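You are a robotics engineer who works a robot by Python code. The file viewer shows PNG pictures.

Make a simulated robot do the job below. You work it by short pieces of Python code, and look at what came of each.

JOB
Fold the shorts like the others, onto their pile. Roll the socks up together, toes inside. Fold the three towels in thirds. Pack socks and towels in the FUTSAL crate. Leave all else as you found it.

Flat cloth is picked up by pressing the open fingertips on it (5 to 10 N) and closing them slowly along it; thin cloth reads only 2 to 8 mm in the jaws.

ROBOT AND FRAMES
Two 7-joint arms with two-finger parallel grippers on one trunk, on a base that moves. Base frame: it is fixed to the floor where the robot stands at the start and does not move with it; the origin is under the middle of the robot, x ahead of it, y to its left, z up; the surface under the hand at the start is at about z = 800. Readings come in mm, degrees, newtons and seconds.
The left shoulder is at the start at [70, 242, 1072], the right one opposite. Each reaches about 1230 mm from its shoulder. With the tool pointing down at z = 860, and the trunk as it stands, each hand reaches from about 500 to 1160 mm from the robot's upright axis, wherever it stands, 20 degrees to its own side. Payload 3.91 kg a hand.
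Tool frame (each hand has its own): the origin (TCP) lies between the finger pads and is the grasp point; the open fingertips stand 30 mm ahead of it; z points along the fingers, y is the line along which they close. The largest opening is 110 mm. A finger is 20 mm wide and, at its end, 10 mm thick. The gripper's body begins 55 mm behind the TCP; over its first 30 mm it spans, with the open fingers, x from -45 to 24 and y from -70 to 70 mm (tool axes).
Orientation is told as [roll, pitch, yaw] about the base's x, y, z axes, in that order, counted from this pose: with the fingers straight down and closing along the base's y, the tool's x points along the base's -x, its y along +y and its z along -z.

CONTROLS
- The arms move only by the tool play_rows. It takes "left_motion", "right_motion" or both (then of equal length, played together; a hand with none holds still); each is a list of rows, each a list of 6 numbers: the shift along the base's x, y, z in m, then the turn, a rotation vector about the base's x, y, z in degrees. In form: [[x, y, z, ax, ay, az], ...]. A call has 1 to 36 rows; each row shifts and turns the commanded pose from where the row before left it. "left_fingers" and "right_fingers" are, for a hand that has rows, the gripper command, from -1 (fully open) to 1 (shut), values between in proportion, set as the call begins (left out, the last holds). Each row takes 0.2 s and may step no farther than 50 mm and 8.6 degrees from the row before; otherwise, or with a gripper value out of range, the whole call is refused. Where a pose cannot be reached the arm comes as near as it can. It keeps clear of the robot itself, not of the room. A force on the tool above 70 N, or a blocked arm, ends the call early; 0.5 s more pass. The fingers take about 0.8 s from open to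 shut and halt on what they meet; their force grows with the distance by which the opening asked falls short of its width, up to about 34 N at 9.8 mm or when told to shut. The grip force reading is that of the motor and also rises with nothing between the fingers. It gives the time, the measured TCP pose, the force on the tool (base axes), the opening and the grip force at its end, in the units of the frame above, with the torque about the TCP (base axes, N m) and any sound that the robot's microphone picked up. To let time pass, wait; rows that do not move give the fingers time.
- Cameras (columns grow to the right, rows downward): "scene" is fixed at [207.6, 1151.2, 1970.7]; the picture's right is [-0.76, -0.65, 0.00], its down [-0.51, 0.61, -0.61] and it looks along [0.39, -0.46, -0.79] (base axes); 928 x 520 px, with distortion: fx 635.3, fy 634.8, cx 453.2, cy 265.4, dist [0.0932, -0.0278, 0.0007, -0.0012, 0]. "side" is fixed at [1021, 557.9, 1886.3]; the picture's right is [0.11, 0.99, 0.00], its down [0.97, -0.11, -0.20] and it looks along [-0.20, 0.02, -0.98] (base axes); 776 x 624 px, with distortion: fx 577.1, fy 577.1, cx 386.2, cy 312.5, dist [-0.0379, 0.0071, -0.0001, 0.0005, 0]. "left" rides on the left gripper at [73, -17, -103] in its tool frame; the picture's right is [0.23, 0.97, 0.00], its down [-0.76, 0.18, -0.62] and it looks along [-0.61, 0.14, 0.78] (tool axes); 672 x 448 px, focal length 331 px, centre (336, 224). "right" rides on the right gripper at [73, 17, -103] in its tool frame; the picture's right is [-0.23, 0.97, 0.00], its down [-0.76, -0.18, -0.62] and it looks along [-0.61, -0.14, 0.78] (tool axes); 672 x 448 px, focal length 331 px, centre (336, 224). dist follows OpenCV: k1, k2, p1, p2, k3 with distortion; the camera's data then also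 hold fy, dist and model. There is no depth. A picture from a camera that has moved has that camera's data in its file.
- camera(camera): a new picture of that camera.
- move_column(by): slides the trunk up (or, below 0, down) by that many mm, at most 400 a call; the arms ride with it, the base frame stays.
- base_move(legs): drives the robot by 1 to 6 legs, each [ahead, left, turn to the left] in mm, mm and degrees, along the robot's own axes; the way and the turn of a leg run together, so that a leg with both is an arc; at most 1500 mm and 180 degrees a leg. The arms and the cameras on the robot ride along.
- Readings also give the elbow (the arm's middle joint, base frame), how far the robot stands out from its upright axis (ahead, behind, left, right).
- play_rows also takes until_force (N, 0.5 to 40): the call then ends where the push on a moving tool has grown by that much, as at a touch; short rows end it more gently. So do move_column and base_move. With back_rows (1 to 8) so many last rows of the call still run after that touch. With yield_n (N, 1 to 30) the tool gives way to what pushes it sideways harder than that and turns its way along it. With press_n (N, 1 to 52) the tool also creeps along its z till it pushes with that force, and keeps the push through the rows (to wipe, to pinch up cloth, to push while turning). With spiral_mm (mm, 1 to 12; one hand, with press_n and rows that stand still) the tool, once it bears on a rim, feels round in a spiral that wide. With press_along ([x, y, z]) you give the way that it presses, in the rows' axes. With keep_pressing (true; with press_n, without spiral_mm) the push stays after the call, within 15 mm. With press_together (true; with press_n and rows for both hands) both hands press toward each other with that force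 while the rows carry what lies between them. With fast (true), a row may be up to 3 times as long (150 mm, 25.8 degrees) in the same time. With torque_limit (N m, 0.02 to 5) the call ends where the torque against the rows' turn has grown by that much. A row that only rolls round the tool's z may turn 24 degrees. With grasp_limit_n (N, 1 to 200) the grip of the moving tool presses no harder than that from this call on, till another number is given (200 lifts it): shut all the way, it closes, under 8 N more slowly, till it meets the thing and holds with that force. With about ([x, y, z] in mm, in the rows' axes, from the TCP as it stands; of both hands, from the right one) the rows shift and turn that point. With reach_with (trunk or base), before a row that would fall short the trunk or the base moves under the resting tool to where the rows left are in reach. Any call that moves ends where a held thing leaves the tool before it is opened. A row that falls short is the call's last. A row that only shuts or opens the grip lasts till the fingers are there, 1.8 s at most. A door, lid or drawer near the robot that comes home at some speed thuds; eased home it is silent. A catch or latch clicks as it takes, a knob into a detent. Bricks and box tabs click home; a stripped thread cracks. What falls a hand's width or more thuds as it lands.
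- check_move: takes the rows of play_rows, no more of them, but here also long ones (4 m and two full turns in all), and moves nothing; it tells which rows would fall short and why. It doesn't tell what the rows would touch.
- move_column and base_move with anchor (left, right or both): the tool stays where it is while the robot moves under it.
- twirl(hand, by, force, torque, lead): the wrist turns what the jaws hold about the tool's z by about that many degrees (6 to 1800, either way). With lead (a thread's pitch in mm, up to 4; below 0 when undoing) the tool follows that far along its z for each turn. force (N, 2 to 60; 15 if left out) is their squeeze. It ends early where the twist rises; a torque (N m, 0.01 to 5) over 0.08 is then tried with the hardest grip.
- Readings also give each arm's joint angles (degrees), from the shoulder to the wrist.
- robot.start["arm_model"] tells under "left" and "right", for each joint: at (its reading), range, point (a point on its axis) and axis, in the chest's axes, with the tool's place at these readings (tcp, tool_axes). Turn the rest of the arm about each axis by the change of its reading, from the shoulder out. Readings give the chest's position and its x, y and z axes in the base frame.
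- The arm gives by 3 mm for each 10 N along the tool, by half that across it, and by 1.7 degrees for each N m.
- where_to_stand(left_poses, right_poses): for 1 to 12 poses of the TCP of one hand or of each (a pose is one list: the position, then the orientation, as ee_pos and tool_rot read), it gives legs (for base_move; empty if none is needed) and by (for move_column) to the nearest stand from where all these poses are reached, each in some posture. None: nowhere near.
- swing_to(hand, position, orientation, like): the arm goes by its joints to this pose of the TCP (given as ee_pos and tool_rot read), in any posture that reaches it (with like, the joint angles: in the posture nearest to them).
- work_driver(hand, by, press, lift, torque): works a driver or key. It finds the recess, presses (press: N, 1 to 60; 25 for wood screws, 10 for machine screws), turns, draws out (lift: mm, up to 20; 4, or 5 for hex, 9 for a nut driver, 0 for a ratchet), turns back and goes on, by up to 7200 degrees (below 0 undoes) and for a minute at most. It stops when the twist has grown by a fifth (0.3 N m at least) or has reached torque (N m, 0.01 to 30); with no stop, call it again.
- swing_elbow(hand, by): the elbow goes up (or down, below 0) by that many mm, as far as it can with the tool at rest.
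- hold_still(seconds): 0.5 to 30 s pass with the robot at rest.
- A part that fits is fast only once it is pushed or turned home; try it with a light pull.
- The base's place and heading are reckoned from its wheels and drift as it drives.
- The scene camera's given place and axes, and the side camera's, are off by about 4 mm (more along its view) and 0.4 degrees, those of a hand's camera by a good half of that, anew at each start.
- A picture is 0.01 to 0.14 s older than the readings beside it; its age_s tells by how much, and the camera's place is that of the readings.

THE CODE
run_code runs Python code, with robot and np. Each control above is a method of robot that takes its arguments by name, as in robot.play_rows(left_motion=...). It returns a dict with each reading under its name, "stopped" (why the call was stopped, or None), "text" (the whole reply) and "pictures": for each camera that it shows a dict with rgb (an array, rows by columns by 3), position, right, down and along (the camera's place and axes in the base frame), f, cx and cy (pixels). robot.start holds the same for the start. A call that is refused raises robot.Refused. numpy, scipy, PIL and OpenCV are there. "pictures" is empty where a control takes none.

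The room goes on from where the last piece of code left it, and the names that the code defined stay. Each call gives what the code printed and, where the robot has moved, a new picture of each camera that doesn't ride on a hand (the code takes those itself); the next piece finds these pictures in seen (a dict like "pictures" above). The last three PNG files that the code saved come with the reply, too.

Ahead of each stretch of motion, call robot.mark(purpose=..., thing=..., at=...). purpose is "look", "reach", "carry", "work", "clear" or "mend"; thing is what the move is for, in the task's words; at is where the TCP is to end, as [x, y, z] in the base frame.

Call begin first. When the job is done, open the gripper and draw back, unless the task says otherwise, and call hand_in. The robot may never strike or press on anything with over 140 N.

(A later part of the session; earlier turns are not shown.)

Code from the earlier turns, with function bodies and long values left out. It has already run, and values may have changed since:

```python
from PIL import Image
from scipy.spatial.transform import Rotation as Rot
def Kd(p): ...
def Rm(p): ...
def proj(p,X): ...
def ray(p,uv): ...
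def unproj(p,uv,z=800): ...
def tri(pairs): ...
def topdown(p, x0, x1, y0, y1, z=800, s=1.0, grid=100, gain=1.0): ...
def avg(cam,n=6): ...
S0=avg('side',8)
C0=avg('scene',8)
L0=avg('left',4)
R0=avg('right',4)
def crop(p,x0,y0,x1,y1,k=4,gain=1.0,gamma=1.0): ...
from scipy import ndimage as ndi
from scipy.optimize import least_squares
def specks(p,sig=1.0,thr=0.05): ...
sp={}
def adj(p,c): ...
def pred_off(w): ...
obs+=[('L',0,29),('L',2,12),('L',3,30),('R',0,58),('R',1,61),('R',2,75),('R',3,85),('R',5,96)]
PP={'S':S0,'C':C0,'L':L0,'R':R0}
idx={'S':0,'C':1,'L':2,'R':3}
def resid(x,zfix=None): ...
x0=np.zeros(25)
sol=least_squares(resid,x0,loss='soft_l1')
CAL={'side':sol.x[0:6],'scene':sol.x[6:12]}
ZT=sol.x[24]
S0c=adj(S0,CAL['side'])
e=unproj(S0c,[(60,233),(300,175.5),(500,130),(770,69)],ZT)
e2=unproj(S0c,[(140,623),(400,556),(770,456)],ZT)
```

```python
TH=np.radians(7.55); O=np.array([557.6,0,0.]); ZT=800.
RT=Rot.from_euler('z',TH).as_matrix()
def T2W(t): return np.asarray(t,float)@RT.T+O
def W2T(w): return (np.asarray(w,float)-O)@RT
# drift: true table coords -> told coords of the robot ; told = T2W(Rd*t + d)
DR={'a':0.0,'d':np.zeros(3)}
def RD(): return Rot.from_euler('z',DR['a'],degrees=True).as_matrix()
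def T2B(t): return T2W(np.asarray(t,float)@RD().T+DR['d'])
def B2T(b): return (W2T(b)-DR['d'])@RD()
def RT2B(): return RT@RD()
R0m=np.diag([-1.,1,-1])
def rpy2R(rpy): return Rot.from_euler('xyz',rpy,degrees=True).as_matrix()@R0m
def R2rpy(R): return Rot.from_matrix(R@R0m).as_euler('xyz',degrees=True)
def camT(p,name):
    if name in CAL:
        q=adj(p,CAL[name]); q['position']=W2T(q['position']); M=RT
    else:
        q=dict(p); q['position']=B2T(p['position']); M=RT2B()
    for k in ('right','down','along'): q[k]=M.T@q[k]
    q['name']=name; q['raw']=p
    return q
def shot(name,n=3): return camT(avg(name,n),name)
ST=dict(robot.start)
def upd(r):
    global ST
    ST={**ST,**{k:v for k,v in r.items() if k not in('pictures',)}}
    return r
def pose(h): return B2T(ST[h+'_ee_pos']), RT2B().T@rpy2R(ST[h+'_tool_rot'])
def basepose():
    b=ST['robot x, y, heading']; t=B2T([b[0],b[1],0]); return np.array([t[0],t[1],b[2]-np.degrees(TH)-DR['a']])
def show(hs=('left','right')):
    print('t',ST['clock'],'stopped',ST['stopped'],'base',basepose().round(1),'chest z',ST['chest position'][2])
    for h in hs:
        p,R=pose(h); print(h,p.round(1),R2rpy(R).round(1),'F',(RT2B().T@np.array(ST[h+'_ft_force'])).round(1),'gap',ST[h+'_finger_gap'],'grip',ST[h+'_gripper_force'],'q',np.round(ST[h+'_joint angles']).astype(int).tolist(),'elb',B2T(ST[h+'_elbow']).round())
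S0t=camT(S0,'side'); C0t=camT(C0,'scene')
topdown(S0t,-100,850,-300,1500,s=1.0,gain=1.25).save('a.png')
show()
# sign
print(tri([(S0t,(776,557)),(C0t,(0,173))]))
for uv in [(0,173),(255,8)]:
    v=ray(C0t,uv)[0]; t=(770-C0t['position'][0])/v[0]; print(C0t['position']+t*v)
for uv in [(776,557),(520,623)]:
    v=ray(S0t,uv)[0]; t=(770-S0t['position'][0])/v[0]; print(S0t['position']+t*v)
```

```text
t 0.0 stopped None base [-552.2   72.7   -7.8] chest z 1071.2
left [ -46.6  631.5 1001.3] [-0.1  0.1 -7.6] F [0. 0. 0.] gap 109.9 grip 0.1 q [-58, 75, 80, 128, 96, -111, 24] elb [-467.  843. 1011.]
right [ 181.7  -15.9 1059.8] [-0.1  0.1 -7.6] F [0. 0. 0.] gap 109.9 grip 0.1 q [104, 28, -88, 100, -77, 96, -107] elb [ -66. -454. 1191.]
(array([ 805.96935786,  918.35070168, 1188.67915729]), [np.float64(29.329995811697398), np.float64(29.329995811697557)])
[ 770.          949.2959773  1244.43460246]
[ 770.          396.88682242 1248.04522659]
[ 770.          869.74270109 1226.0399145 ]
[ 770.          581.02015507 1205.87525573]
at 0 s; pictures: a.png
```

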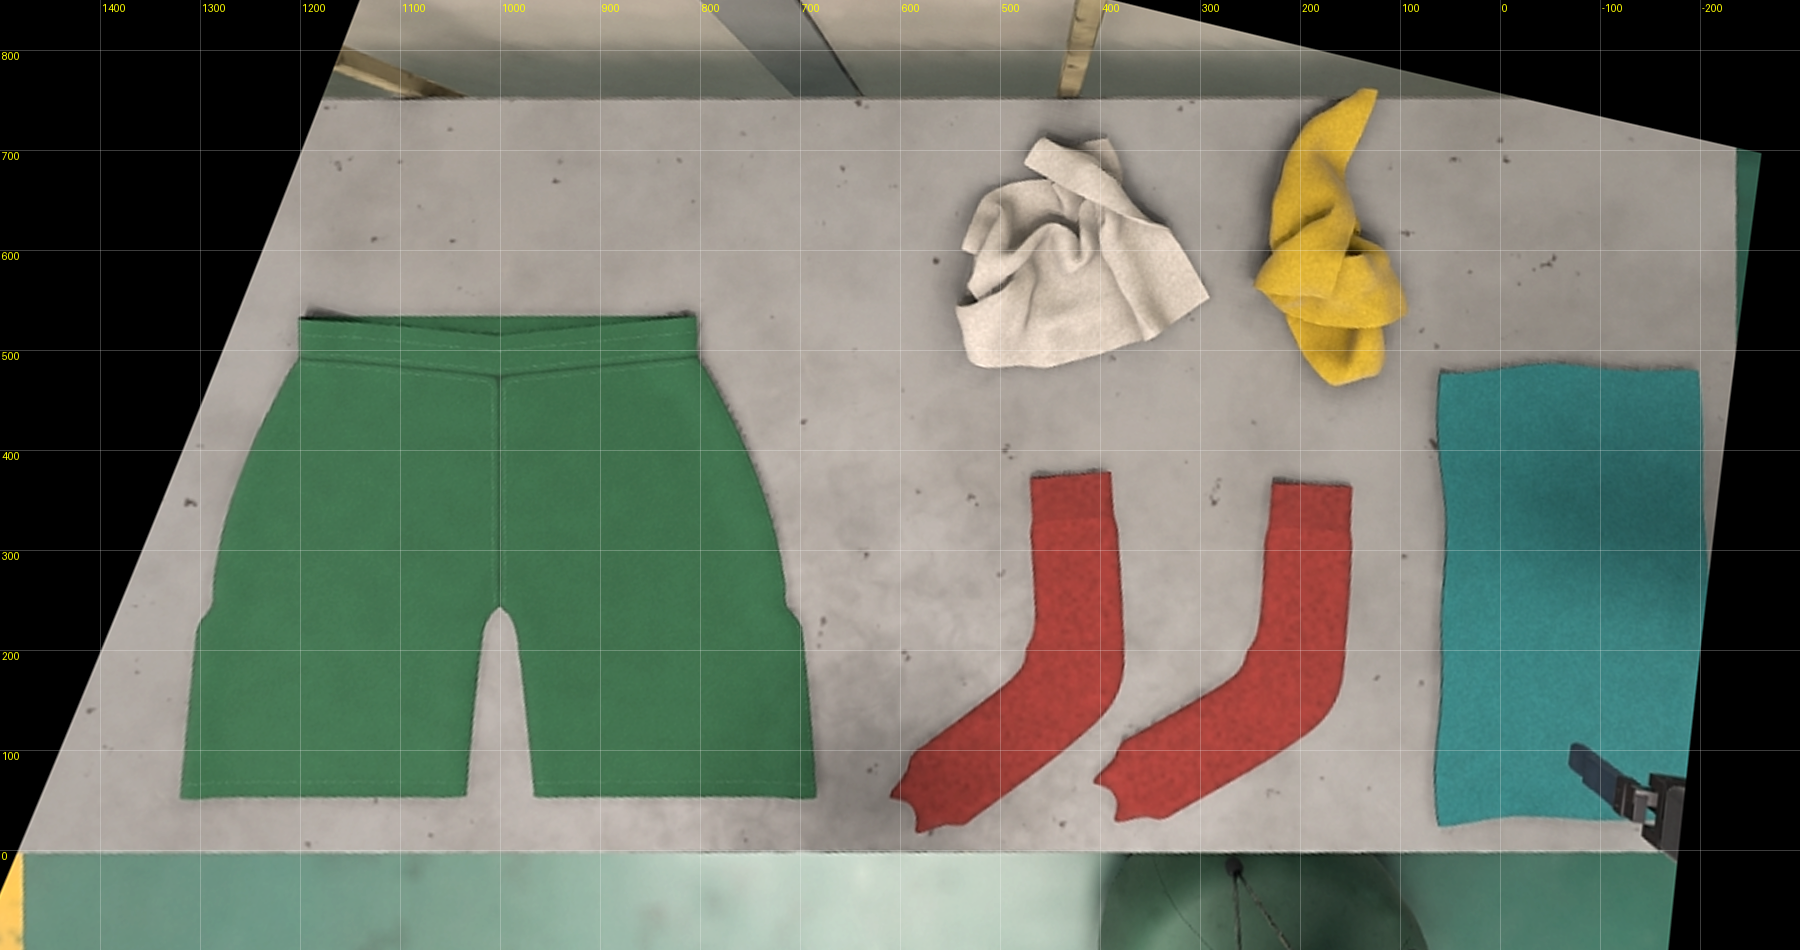

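```python
from scipy.interpolate import PchipInterpolator, CubicSpline
from scipy.spatial.transform import Slerp
def asR(o): 
    o=np.asarray(o,float); return o if o.shape==(3,3) else rpy2R(o)
def dense(start,wps,m=60,smooth=True):
    ps=[np.asarray(start[0],float)]; Rs=[start[1]]
    for w in wps:
        ps.append(np.asarray(w[0],float)); Rs.append(Rs[-1] if (len(w)<2 or w[1] is None) else asR(w[1]))
    return np.array(ps),Rot.from_matrix(np.array(Rs))
def plan(paths,step=40,astep=7.5,ease=True,smooth=True,nmin=1,starts=None):
    # paths: {hand:[(pos,ori),...]} same number of waypoints
    D={h:dense(starts[h] if starts else pose(h),w) for h,w in paths.items()}
    n=len(next(iter(D.values()))[0]); seg=np.zeros(n-1)
    for h,(ps,Rs) in D.items():
        assert len(ps)==n
        seg=np.maximum(seg,np.linalg.norm(np.diff(ps,axis=0),axis=1)/step)
        seg=np.maximum(seg,np.degrees((Rs[1:]*Rs[:-1].inv()).magnitude())/astep)
    seg=np.maximum(seg,1e-3); s=np.r_[0,np.cumsum(seg)]
    ss=np.linspace(0,s[-1],600); F={}
    for h,(ps,Rs) in D.items():
        F[h]=((PchipInterpolator(s,ps) if smooth and n>2 else (lambda t,ps=ps:np.stack([np.interp(t,s,ps[:,k]) for k in range(3)],-1))),Slerp(s,Rs))
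    c=np.zeros(599)
    for h,(f,g) in F.items():
        c=np.maximum(c,np.linalg.norm(np.diff(f(ss),axis=0),axis=1)/step)
        r=g(ss); c=np.maximum(c,np.degrees((r[1:]*r[:-1].inv()).magnitude())/astep)
    C=np.r_[0,np.cumsum(c+1e-9)]; L=C[-1]
    if ease and L>1.5:
        N=max(int(np.ceil(L+1)),nmin); w=np.ones(N); w[0]=w[-1]=0.5
    else:
        N=max(int(np.ceil(L)),nmin,1); w=np.ones(N)
    tt=np.clip(np.interp(np.r_[0,np.cumsum(w)]/w.sum()*L,C,ss),0,s[-1])
    rows={}; M=RT2B()
    for h,(f,g) in F.items():
        p=f(tt); r=g(tt)
        rows[h]=np.c_[np.diff(p,axis=0)@M.T/1000,np.degrees((r[1:]*r[:-1].inv()).as_rotvec())@M.T]
    return rows
LOG=[]
def play(rows,fingers=None,**kw):
    N=len(next(iter(rows.values()))); k=int(np.ceil(N/36)); cuts=np.linspace(0,N,k+1).round().astype(int)
    for a,b in zip(cuts[:-1],cuts[1:]):
        args={h+'_motion':np.round(np.asarray(r)[a:b],6).tolist() for h,r in rows.items()}
        if fingers and a==0: args.update({h+'_fingers':float(f) for h,f in fingers.items()})
        r=upd(robot.play_rows(**args,**kw)); LOG.append(r['text'])
        if r['stopped']: print('STOPPED:',r['stopped']); break
    return r
def go(paths,fingers=None,step=40,astep=7.5,ease=True,smooth=True,nmin=1,**kw):
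    return play(plan(paths,step,astep,ease,smooth,nmin),fingers,**kw)
def chk(paths,starts=None):
    rows=plan(paths,step=45,astep=8,ease=False)
    N=len(next(iter(rows.values())))
    if N>36:
        k=N/35.; rows=plan(paths,step=45*k,astep=8*k,ease=False)
    r=robot.check_move(**{h+'_motion':np.round(v,6).tolist() for h,v in rows.items()})
    print(r['text'])
    return r
def gap2f(g): return float(np.clip(1-2*g/110.,-1,1))
def mark(purpose,thing,at): robot.mark(purpose=purpose,thing=thing,at=[round(float(v),1) for v in T2B(at)])
def drive(u,v,hd=0,**kw):
    b=basepose(); a=np.radians(b[2]); d=np.array([u,v])-b[:2]; dt=np.radians(hd-b[2])
    loc=np.array([[np.cos(a),np.sin(a)],[-np.sin(a),np.cos(a)]])@d
    if abs(dt)>1e-4:  # arc
        A=np.array([[np.sin(dt),-(1-np.cos(dt))],[1-np.cos(dt),np.sin(dt)]])/dt
        loc=np.linalg.solve(A,loc)
    return upd(robot.base_move(legs=[[float(loc[0]),float(loc[1]),float(np.degrees(dt))]],**kw))
tgt=([20,600,1290],[0,-8,-12])
chk({'left':[tgt]})
```

```text
left hand would fall short: row 4, 5, 6, 7 (row 4: joint 1, 6 at its end (1 is at the shoulder); short by 43.0 mm and 1.0 degrees; another posture of the arm reaches the last pose; with reach_with the robot looks for a place from which the rows are in reach)
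at 0 s; pictures: scene, side
```

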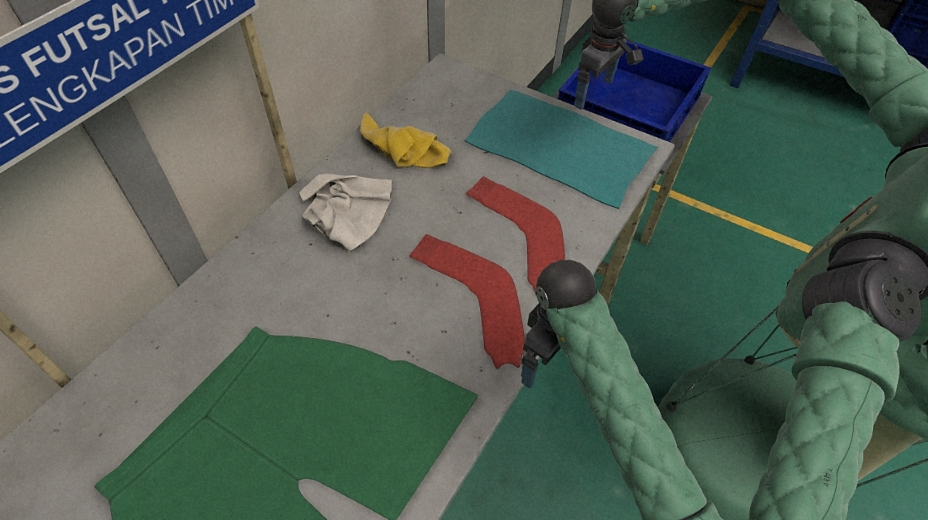

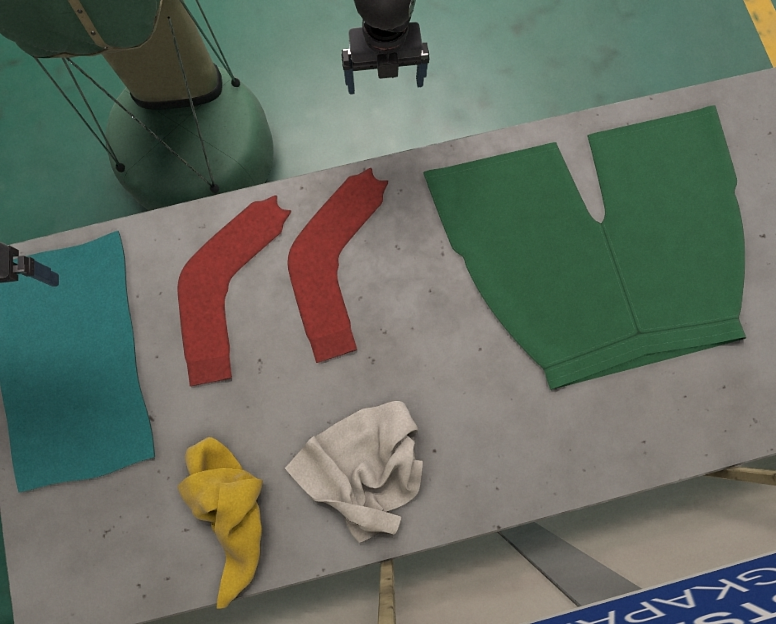

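```python
AM=robot.start['arm_model']
def rotm(a,t):
    K=np.array([[0,-a[2],a[1]],[a[2],0,-a[0]],[-a[1],a[0],0]]); return np.eye(3)+np.sin(t)*K+(1-np.cos(t))*K@K
MOD={h:dict(at=np.array(AM[h]['at']),rg=np.array(AM[h]['range']),pt=np.array(AM[h]['point']),ax=np.array(AM[h]['axis'])/np.linalg.norm(AM[h]['axis'],axis=1,keepdims=True),tcp=np.array(AM[h]['tcp']),R=np.array(AM[h]['tool_axes']).T) for h in ('left','right')}
def fk(h,q):
    m=MOD[h]; R=np.eye(3); t=np.zeros(3); pts=[];axs=[]
    for i in range(7):
        pts.append(R@m['pt'][i]+t); axs.append(R@m['ax'][i])
        Ri=rotm(m['ax'][i],np.radians(q[i]-m['at'][i])); ti=m['pt'][i]-Ri@m['pt'][i]
        t=R@ti+t; R=R@Ri
    return R@m['tcp']+t,R@m['R'],np.array(pts),np.array(axs)
def ik(h,p,R,q0,it=60,center=0.0):
    q=np.array(q0,float); rg=MOD[h]['rg']; mid=rg.mean(1); hw=(rg[:,1]-rg[:,0])/2
    for k in range(it):
        tp,tR,pts,axs=fk(h,q)
        e=np.r_[(p-tp)/300,Rot.from_matrix(R@tR.T).as_rotvec()]
        J=np.r_[np.cross(axs,tp-pts).T/300,axs.T]
        if np.linalg.norm(e)<1e-3 and (center==0 or k>8): break
        Ji=J.T@np.linalg.inv(J@J.T+1e-3*np.eye(6))
        dq=Ji@e
        if center: dq+=(np.eye(7)-Ji@J)@(-center*((q-mid)/hw)**5)
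        dq*=min(1,0.3/max(np.abs(dq).max(),1e-9))
        q=np.clip(q+np.degrees(dq),rg[:,0],rg[:,1])
    tp,tR,pts,axs=fk(h,q)
    return q,np.linalg.norm(p-tp),np.degrees(Rot.from_matrix(R@tR.T).magnitude()),pts
def tochest(p,R,base,cz):
    Rb=Rot.from_euler('z',base[2],degrees=True).as_matrix()
    return Rb.T@(np.asarray(p,float)-np.array([base[0],base[1],cz]))-np.array([14,5,0]),Rb.T@asR(R)
rng=np.random.default_rng(0)
def sols(h,p,R,base,cz,n=25):
    pc,Rc=tochest(p,R,base,cz); rg=MOD[h]['rg']; out=[]
    for i in range(n):
        q,e,ea,pts=ik(h,pc,Rc,rng.uniform(rg[:,0],rg[:,1]),center=0.3,it=80)
        if e<2 and ea<1: out.append((np.min(np.minimum(q-rg[:,0],rg[:,1]-q)),q,pts[3]+[0,0,cz]))
    out.sort(key=lambda o:-o[0]); return out
for h in ('left','right'):
    print(h,fk(h,np.zeros(7))[2].round(),fk(h,np.zeros(7))[3].round(2),fk(h,np.zeros(7))[0].round())
for cz in (1072,1320):
  for h,s in (('left',1),('right',-1)):
    print(cz,h)
    for o in sols(h,[250,s*200,830],[0,0,0],[-480,0,0],cz)[:12:2]: print('  ',round(o[0]),o[1].round(),o[2].round())
```

```text
left [[   63.   152.     2.]
 [   63.   239.     2.]
 [   64.   239.  -160.]
 [  103.   241.  -539.]
 [   67.   241.  -699.]
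 [   70.   243. -1038.]
 [   70.   243. -1093.]] [[ 0.   -1.   -0.  ]
 [ 1.   -0.    0.01]
 [-0.01 -0.    1.  ]
 [-0.   -1.   -0.  ]
 [-0.01 -0.    1.  ]
 [-0.   -1.   -0.  ]
 [-0.01 -0.    1.  ]] [   71.   243. -1228.]
right [[ 6.300e+01 -1.600e+02  1.000e+00]
 [ 6.300e+01 -2.460e+02  0.000e+00]
 [ 6.400e+01 -2.460e+02 -1.620e+02]
 [ 1.030e+02 -2.450e+02 -5.400e+02]
 [ 6.700e+01 -2.440e+02 -7.000e+02]
 [ 7.000e+01 -2.430e+02 -1.040e+03]
 [ 7.000e+01 -2.420e+02 -1.095e+03]] [[ 0.   -1.   -0.  ]
 [-1.    0.   -0.01]
 [ 0.01  0.   -1.  ]
 [ 0.   -1.   -0.  ]
 [ 0.01  0.   -1.  ]
 [ 0.   -1.   -0.  ]
 [ 0.01  0.   -1.  ]] [   71.  -242. -1230.]
1072 left
   33 [ 103.   46. -114.  110.  -85.   74. -118.] [ 457.  601. 1156.]
   21 [  76.   48.  -78.  110.  -98.   94. -119.] [444. 614. 988.]
   20 [  75.   47.  -77.  110.  -99.   95. -119.] [443. 613. 982.]
   5 [-61. 142.  45. 110. 105. -59.  59.] [ 463.  548. 1269.]
1072 right
   34 [ 102.   46. -111.  110.   93.  -76.   62.] [ 454. -615. 1140.]
   28 [ 87.  49. -92. 110.  87. -87.  62.] [ 448. -627. 1050.]
   3 [-58. 144.  41. 110. 108. -56.  58.] [ 462. -542. 1289.]
1320 left
   39 [  78.   43. -108.  101.   76.  -67.   62.] [ 473.  580. 1227.]
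   34 [  82.   42. -113.  101. -102.   64. -117.] [ 483.  574. 1250.]
   19 [ 39.  38. -54. 101.  53. -96.  48.] [361. 547. 990.]
   19 [ 38.  37. -53. 101.  52. -96.  48.] [360. 545. 988.]
   19 [ 38.  37. -53. 101.  52. -96.  48.] [359. 545. 987.]
1320 right
   39 [  78.   43. -108.  101.   76.  -67.   62.] [ 471. -590. 1225.]
   34 [  82.   42. -113.  101. -102.   64. -117.] [ 480. -584. 1247.]
   34 [  82.   42. -113.  101. -102.   64. -117.] [ 481. -583. 1249.]
   33 [ 57.  44. -80. 101.  65. -82.  56.] [ 416. -597. 1104.]
   19 [ 39.  38. -54. 101.  53. -96.  48.] [ 362. -558.  993.]
   0 [  18.  -18.   12.  101.  -23. -115.  -16.] [263. -87. 843.]
at 0 s; pictures: none, as the robot has not moved
```

```python
def swing(h,p,R,like=None):
    kw={} if like is None else {'like':[float(v) for v in like]}
    r=upd(robot.swing_to(hand=h,position=[float(v) for v in T2B(p)],orientation=[float(v) for v in R2rpy(RT2B()@asR(R))],**kw)); LOG.append(r['text']); return r
tgt=([50,560,1290],[0,-6,-8])
pc,Rc=tochest(*tgt,basepose(),1320)
q,e,ea,pts=ik('left',pc,Rc,[80,55,-100,115,85,-90,40],center=0.3); print(q.round(),e,ea,pts[3].round())
mark('look','pile of shorts',tgt[0])
upd(robot.move_column(by=250)); show()
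swing('left',*tgt,like=q); show()
LA=shot('left'); Image.fromarray(LA['rgb']).save('a.png')
```

```text
[  96.   93.  -78.  123.   98. -101.   31.] 0.027326621526755975 0.008289610694996698 [ 71. 781.  13.]
t 3.6 stopped None base [-552.2   72.7   -7.8] chest z 1321.0
left [ -46.3  631.9 1250.6] [-0.2  0.2 -7.6] F [ 0.1  0.2 -0.1] gap 109.9 grip 0.1 q [-58, 75, 80, 128, 97, -111, 24] elb [-469.  843. 1260.]
right [ 182.5  -15.8 1308.6] [-0.1  0.2 -7.6] F [ 0.   0.3 -0.1] gap 109.9 grip 0.0 q [104, 28, -88, 100, -77, 96, -107] elb [ -66. -455. 1440.]
t 14.9 stopped None base [-552.2   72.7   -7.8] chest z 1317.3
left [  50.2  560.5 1289.8] [-0.2 -6.  -7.8] F [0.1 0.2 0. ] gap 109.9 grip 0.0 q [79, 92, -58, 123, 98, -101, 32] elb [-368.  840. 1336.]
right [ 181.9  -15.8 1309.8] [-0.1  0.1 -7.6] F [0.1 0.1 0. ] gap 109.9 grip 0.2 q [104, 28, -88, 100, -76, 96, -107] elb [ -67. -455. 1440.]
at 15 s; pictures: scene, side, a.png
```

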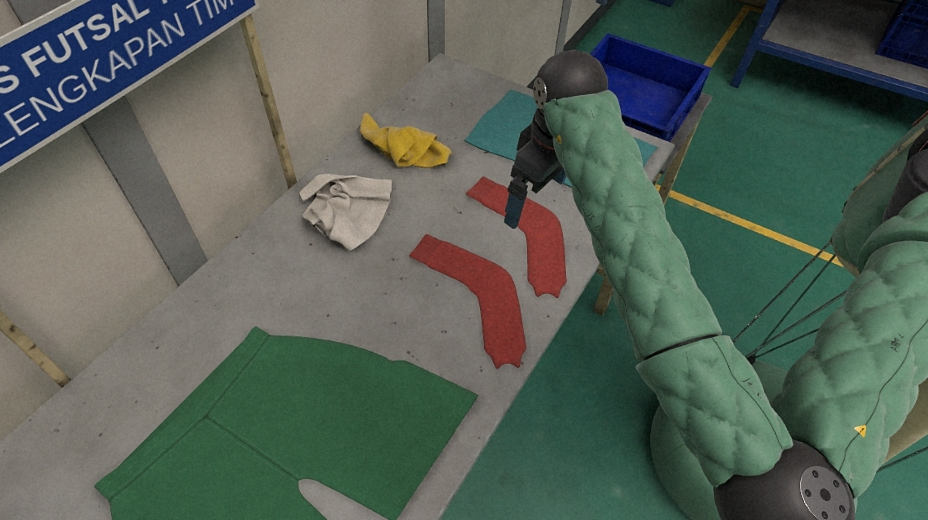

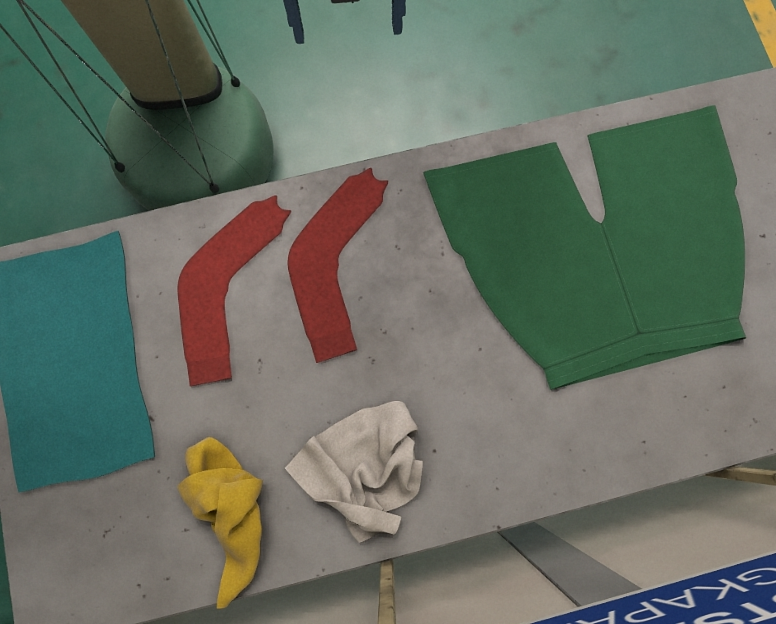

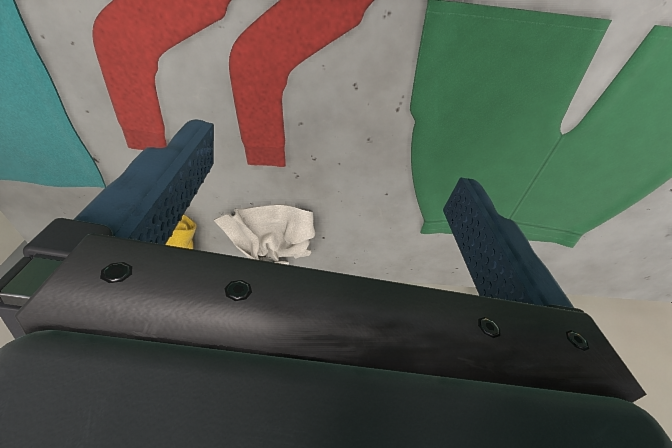

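```python
RA=shot('right'); S1=shot('side',6); C1=shot('scene',6)
crop(RA,0,0,672,448,2,1.2,0.8).save('a.png')
mark('reach','shorts',[190,1490,1290])
r=drive(-440,1000,0); show(); print(r['text'][-300:])
LB=shot('left'); RB=shot('right')
crop(LB,0,0,672,448,2).save('b.png')
crop(RB,0,0,672,448,1).save('c.png')
```

```text
t 21.6 stopped None base [-4.493e+02  9.994e+02  5.000e-01] chest z 1317.3
left [  77.1 1563.8 1290.5] [-0.2 -5.9  0.1] F [ 0.1 -0.2 -0.1] gap 109.9 grip 0.1 q [79, 92, -58, 123, 98, -101, 32] elb [-375. 1784. 1335.]
right [ 287.9 1011.7 1309.7] [-0.1  0.2  0.4] F [ 0.2 -0.  -0.1] gap 109.9 grip 0.1 q [104, 28, -88, 100, -76, 96, -107] elb [ 103.  542. 1439.]
106.9]
right_elbow: [588.0, 551.0, 1439.0]
trunk travel left (down, up): [-763.0, 177.0]
robot x, y, heading: [-19.1, 931.7, 8.0]
stands out: [800.0, 270.0, 870.0, 530.0]
chest position: [-12.3, 936.6, 1317.3]
chest axes: [[0.9903, 0.1389, -0.0079], [-0.1389, 0.9903, -0.0031], [0.0074, 0.0041, 1.0]]
at 22 s; pictures: scene, side, a.png, b.png, c.png
```

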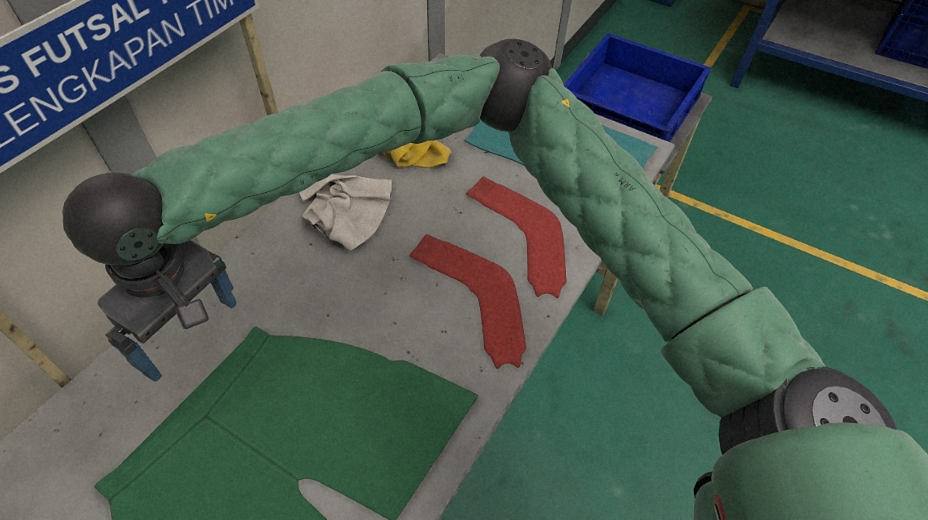

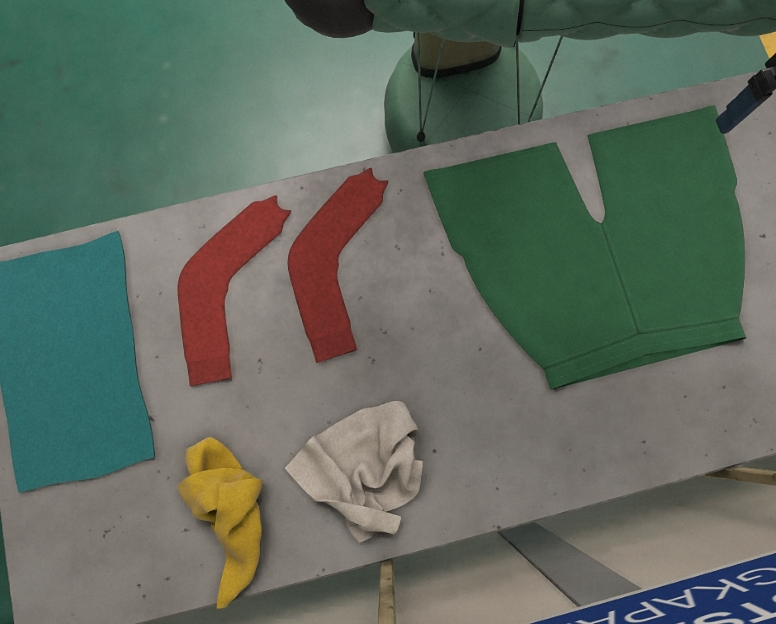

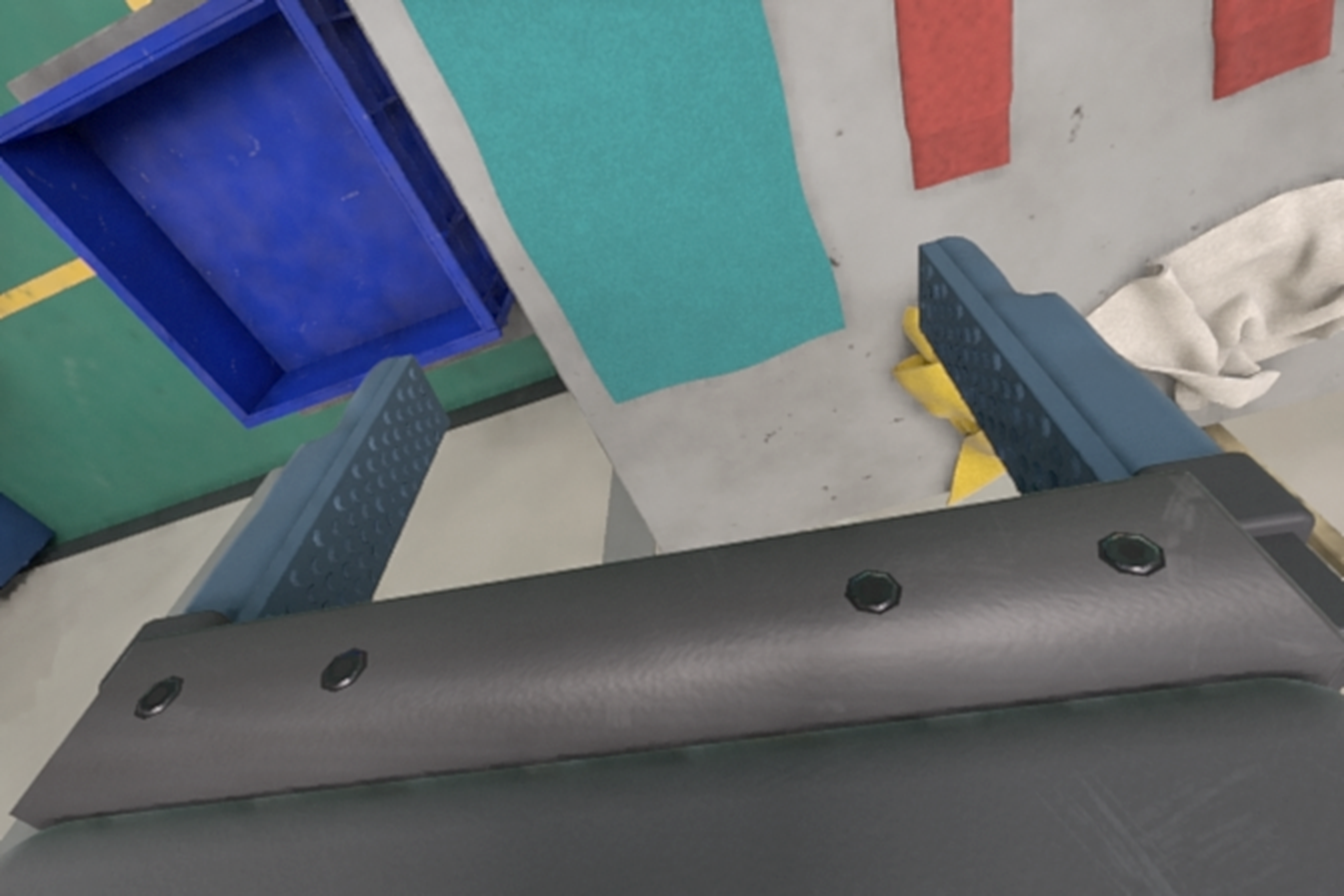

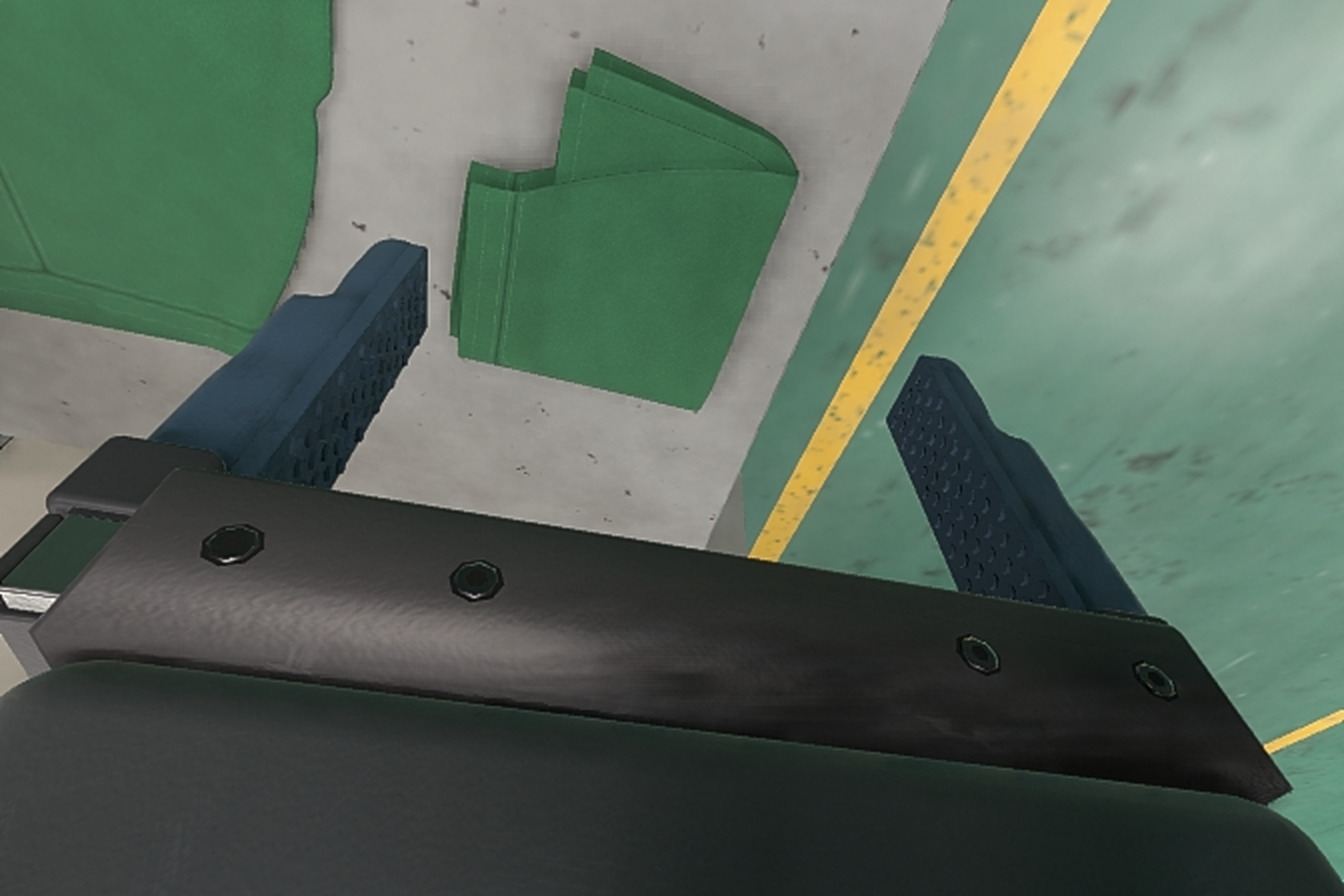

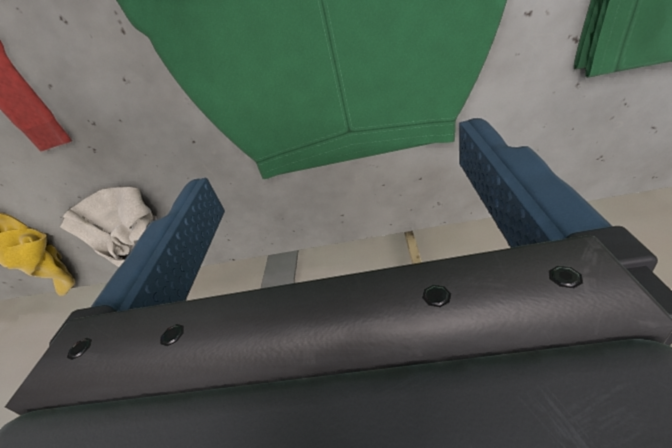

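```python
def speckT(p,sig,thr=0.05):
    s=specks(p,sig,thr)
    if len(s)==0: return np.zeros((0,3)),np.zeros((0,3))
    W=unproj(p,s[:,:2],ZT); m=(W[:,0]>8)&(W[:,0]<740)&(W[:,1]>-225)&(W[:,1]<1760)
    return s[m],W[m]
_s,MAP=speckT(S1,1.0,0.06); print(len(MAP))
def match(W,rad=25,tol=4):
    best=(0,None)
    for w in W:
        for m in MAP[np.linalg.norm(MAP-w,axis=1)<rad]:
            d=np.linalg.norm((W+m-w)[:,None]-MAP[None],axis=2).min(1)
            sc=np.exp(-(d/tol)**2).sum()
            if sc>best[0]: best=(sc,m-w)
    if best[1] is None: return []
    D=np.linalg.norm((W+best[1])[:,None]-MAP[None],axis=2)
    return [(i,D[i].argmin()) for i in range(len(W)) if D[i].min()<tol*1.6]
for n,p in [('LA',LA),('RA',RA),('LB',LB),('RB',RB)]:
    s,W=speckT(p,1.1,0.06); mm=match(W)
    print(n,len(W),len(mm))
    for i,j in mm: print('   ',W[i,:2].round(),(MAP[j]-W[i])[:2].round(1))
topdown(LB,0,750,1100,1850,z=825,s=1.6,gain=1.2).save('a.png')
crop(LB,210,10,420,220,7,1.4).save('b.png')
crop(RB,560,0,672,90,10,1.6).save('c.png')
```

```text
81
LA 44 26
    [ 81. 631.] [-0.9 -0.4]
    [167.  80.] [ 0.7 -1. ]
    [172. 124.] [ 0.4 -0.6]
    [167. 536.] [5.2 1.5]
    [193. 594.] [-0.  -0.2]
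    [205. 681.] [-0.2  0.2]
    [217. 680.] [-0.6  0.1]
    [230. 677.] [-0.4  0.1]
    [293.  97.] [ 1.2 -0.5]
    [276. 500.] [ 0.2 -0.2]
    [296. 634.] [-0.2  0.5]
    [353. 530.] [0.6 0.1]
    [358. 582.] [0.4 0.4]
    [400. 494.] [0.4 0.7]
    [428. 696.] [0.7 1.3]
    [494. 388.] [-1.4  0.4]
    [484. 428.] [1.3 2.6]
    [481. 468.] [-0.2  3.1]
    [492. 404.] [-0.7  6.2]
    [ 405. 1297.] [-0.5  3.1]
    [530. 314.] [ 4.7 -2.7]
    [588. 563.] [1.7 1.4]
    [680. 656.] [1.6 2.2]
    [668. 941.] [1.  3.5]
    [687. 937.] [1.4 3.5]
    [715. 755.] [1.6 2.7]
RA 33 19
    [347. 286.] [0.9 0.8]
    [293.  95.] [0.8 1.5]
    [364. 282.] [0.6 1. ]
    [483. 492.] [-2.1  2.5]
    [481. 475.] [ 0.6 -3.5]
    [480. 464.] [1.4 7.1]
    [486. 428.] [-0.2  2.9]
    [427. 246.] [1.  0.8]
    [493. 389.] [ 0.  -0.4]
    [502. 368.] [0.7 5.1]
    [534. 312.] [ 0.8 -1.4]
    [504.  63.] [0.3 0.9]
    [519.  78.] [0.4 0.6]
    [578.  30.] [0.8 0.6]
    [617.  94.] [0.4 0.1]
    [588. -50.] [-1.8  2. ]
    [691.  46.] [0.4 0.6]
    [691.  -6.] [-0.7  0.5]
    [710.   0.] [-0.1  0.1]
LB 23 6
    [ 174. 1365.] [ 3.9 -1.4]
    [ 240. 1366.] [ 4.  -0.8]
    [ 343. 1312.] [ 4.8 -0.2]
    [ 602. 1047.] [7.1 1.5]
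    [662. 942.] [6.9 2.6]
    [682. 938.] [6.9 2.1]
RB 52 31
    [199. 678.] [5.3 3.4]
    [ 344. 1310.] [4.4 1.7]
    [187. 589.] [6.2 4. ]
    [212. 676.] [4.9 3.2]
    [193. 593.] [0.7 0.7]
    [224. 674.] [5.1 3.4]
    [ 400. 1298.] [4.5 2.2]
    [291. 630.] [5.  3.9]
    [271. 495.] [5.1 4.4]
    [354. 578.] [5.  3.9]
    [348. 526.] [5.3 4.1]
    [424. 693.] [4.7 4. ]
    [396. 490.] [4.2 4.8]
    [ 607. 1123.] [4.5 3. ]
    [479. 492.] [1.2 2.8]
    [ 605. 1045.] [4.3 3.1]
    [479. 427.] [6.4 3.8]
    [489. 384.] [4.2 4.8]
    [ 680. 1159.] [3.5 2.6]
    [509. 341.] [0.8 4.9]
    [ 685. 1098.] [3.9 2.7]
    [665. 941.] [3.9 3.7]
    [529. 302.] [6.3 9.2]
    [641. 802.] [7.8 4.9]
    [685. 937.] [3.9 3.6]
    [ 717. 1047.] [4.2 3.3]
    [686. 818.] [4.2 3.8]
    [678. 653.] [4.  4.8]
    [712. 753.] [4.3 4.1]
    [687.  39.] [4.4 8.2]
    [707.  -7.] [3.4 7.2]
at 22 s; pictures: a.png, b.png, c.png
```

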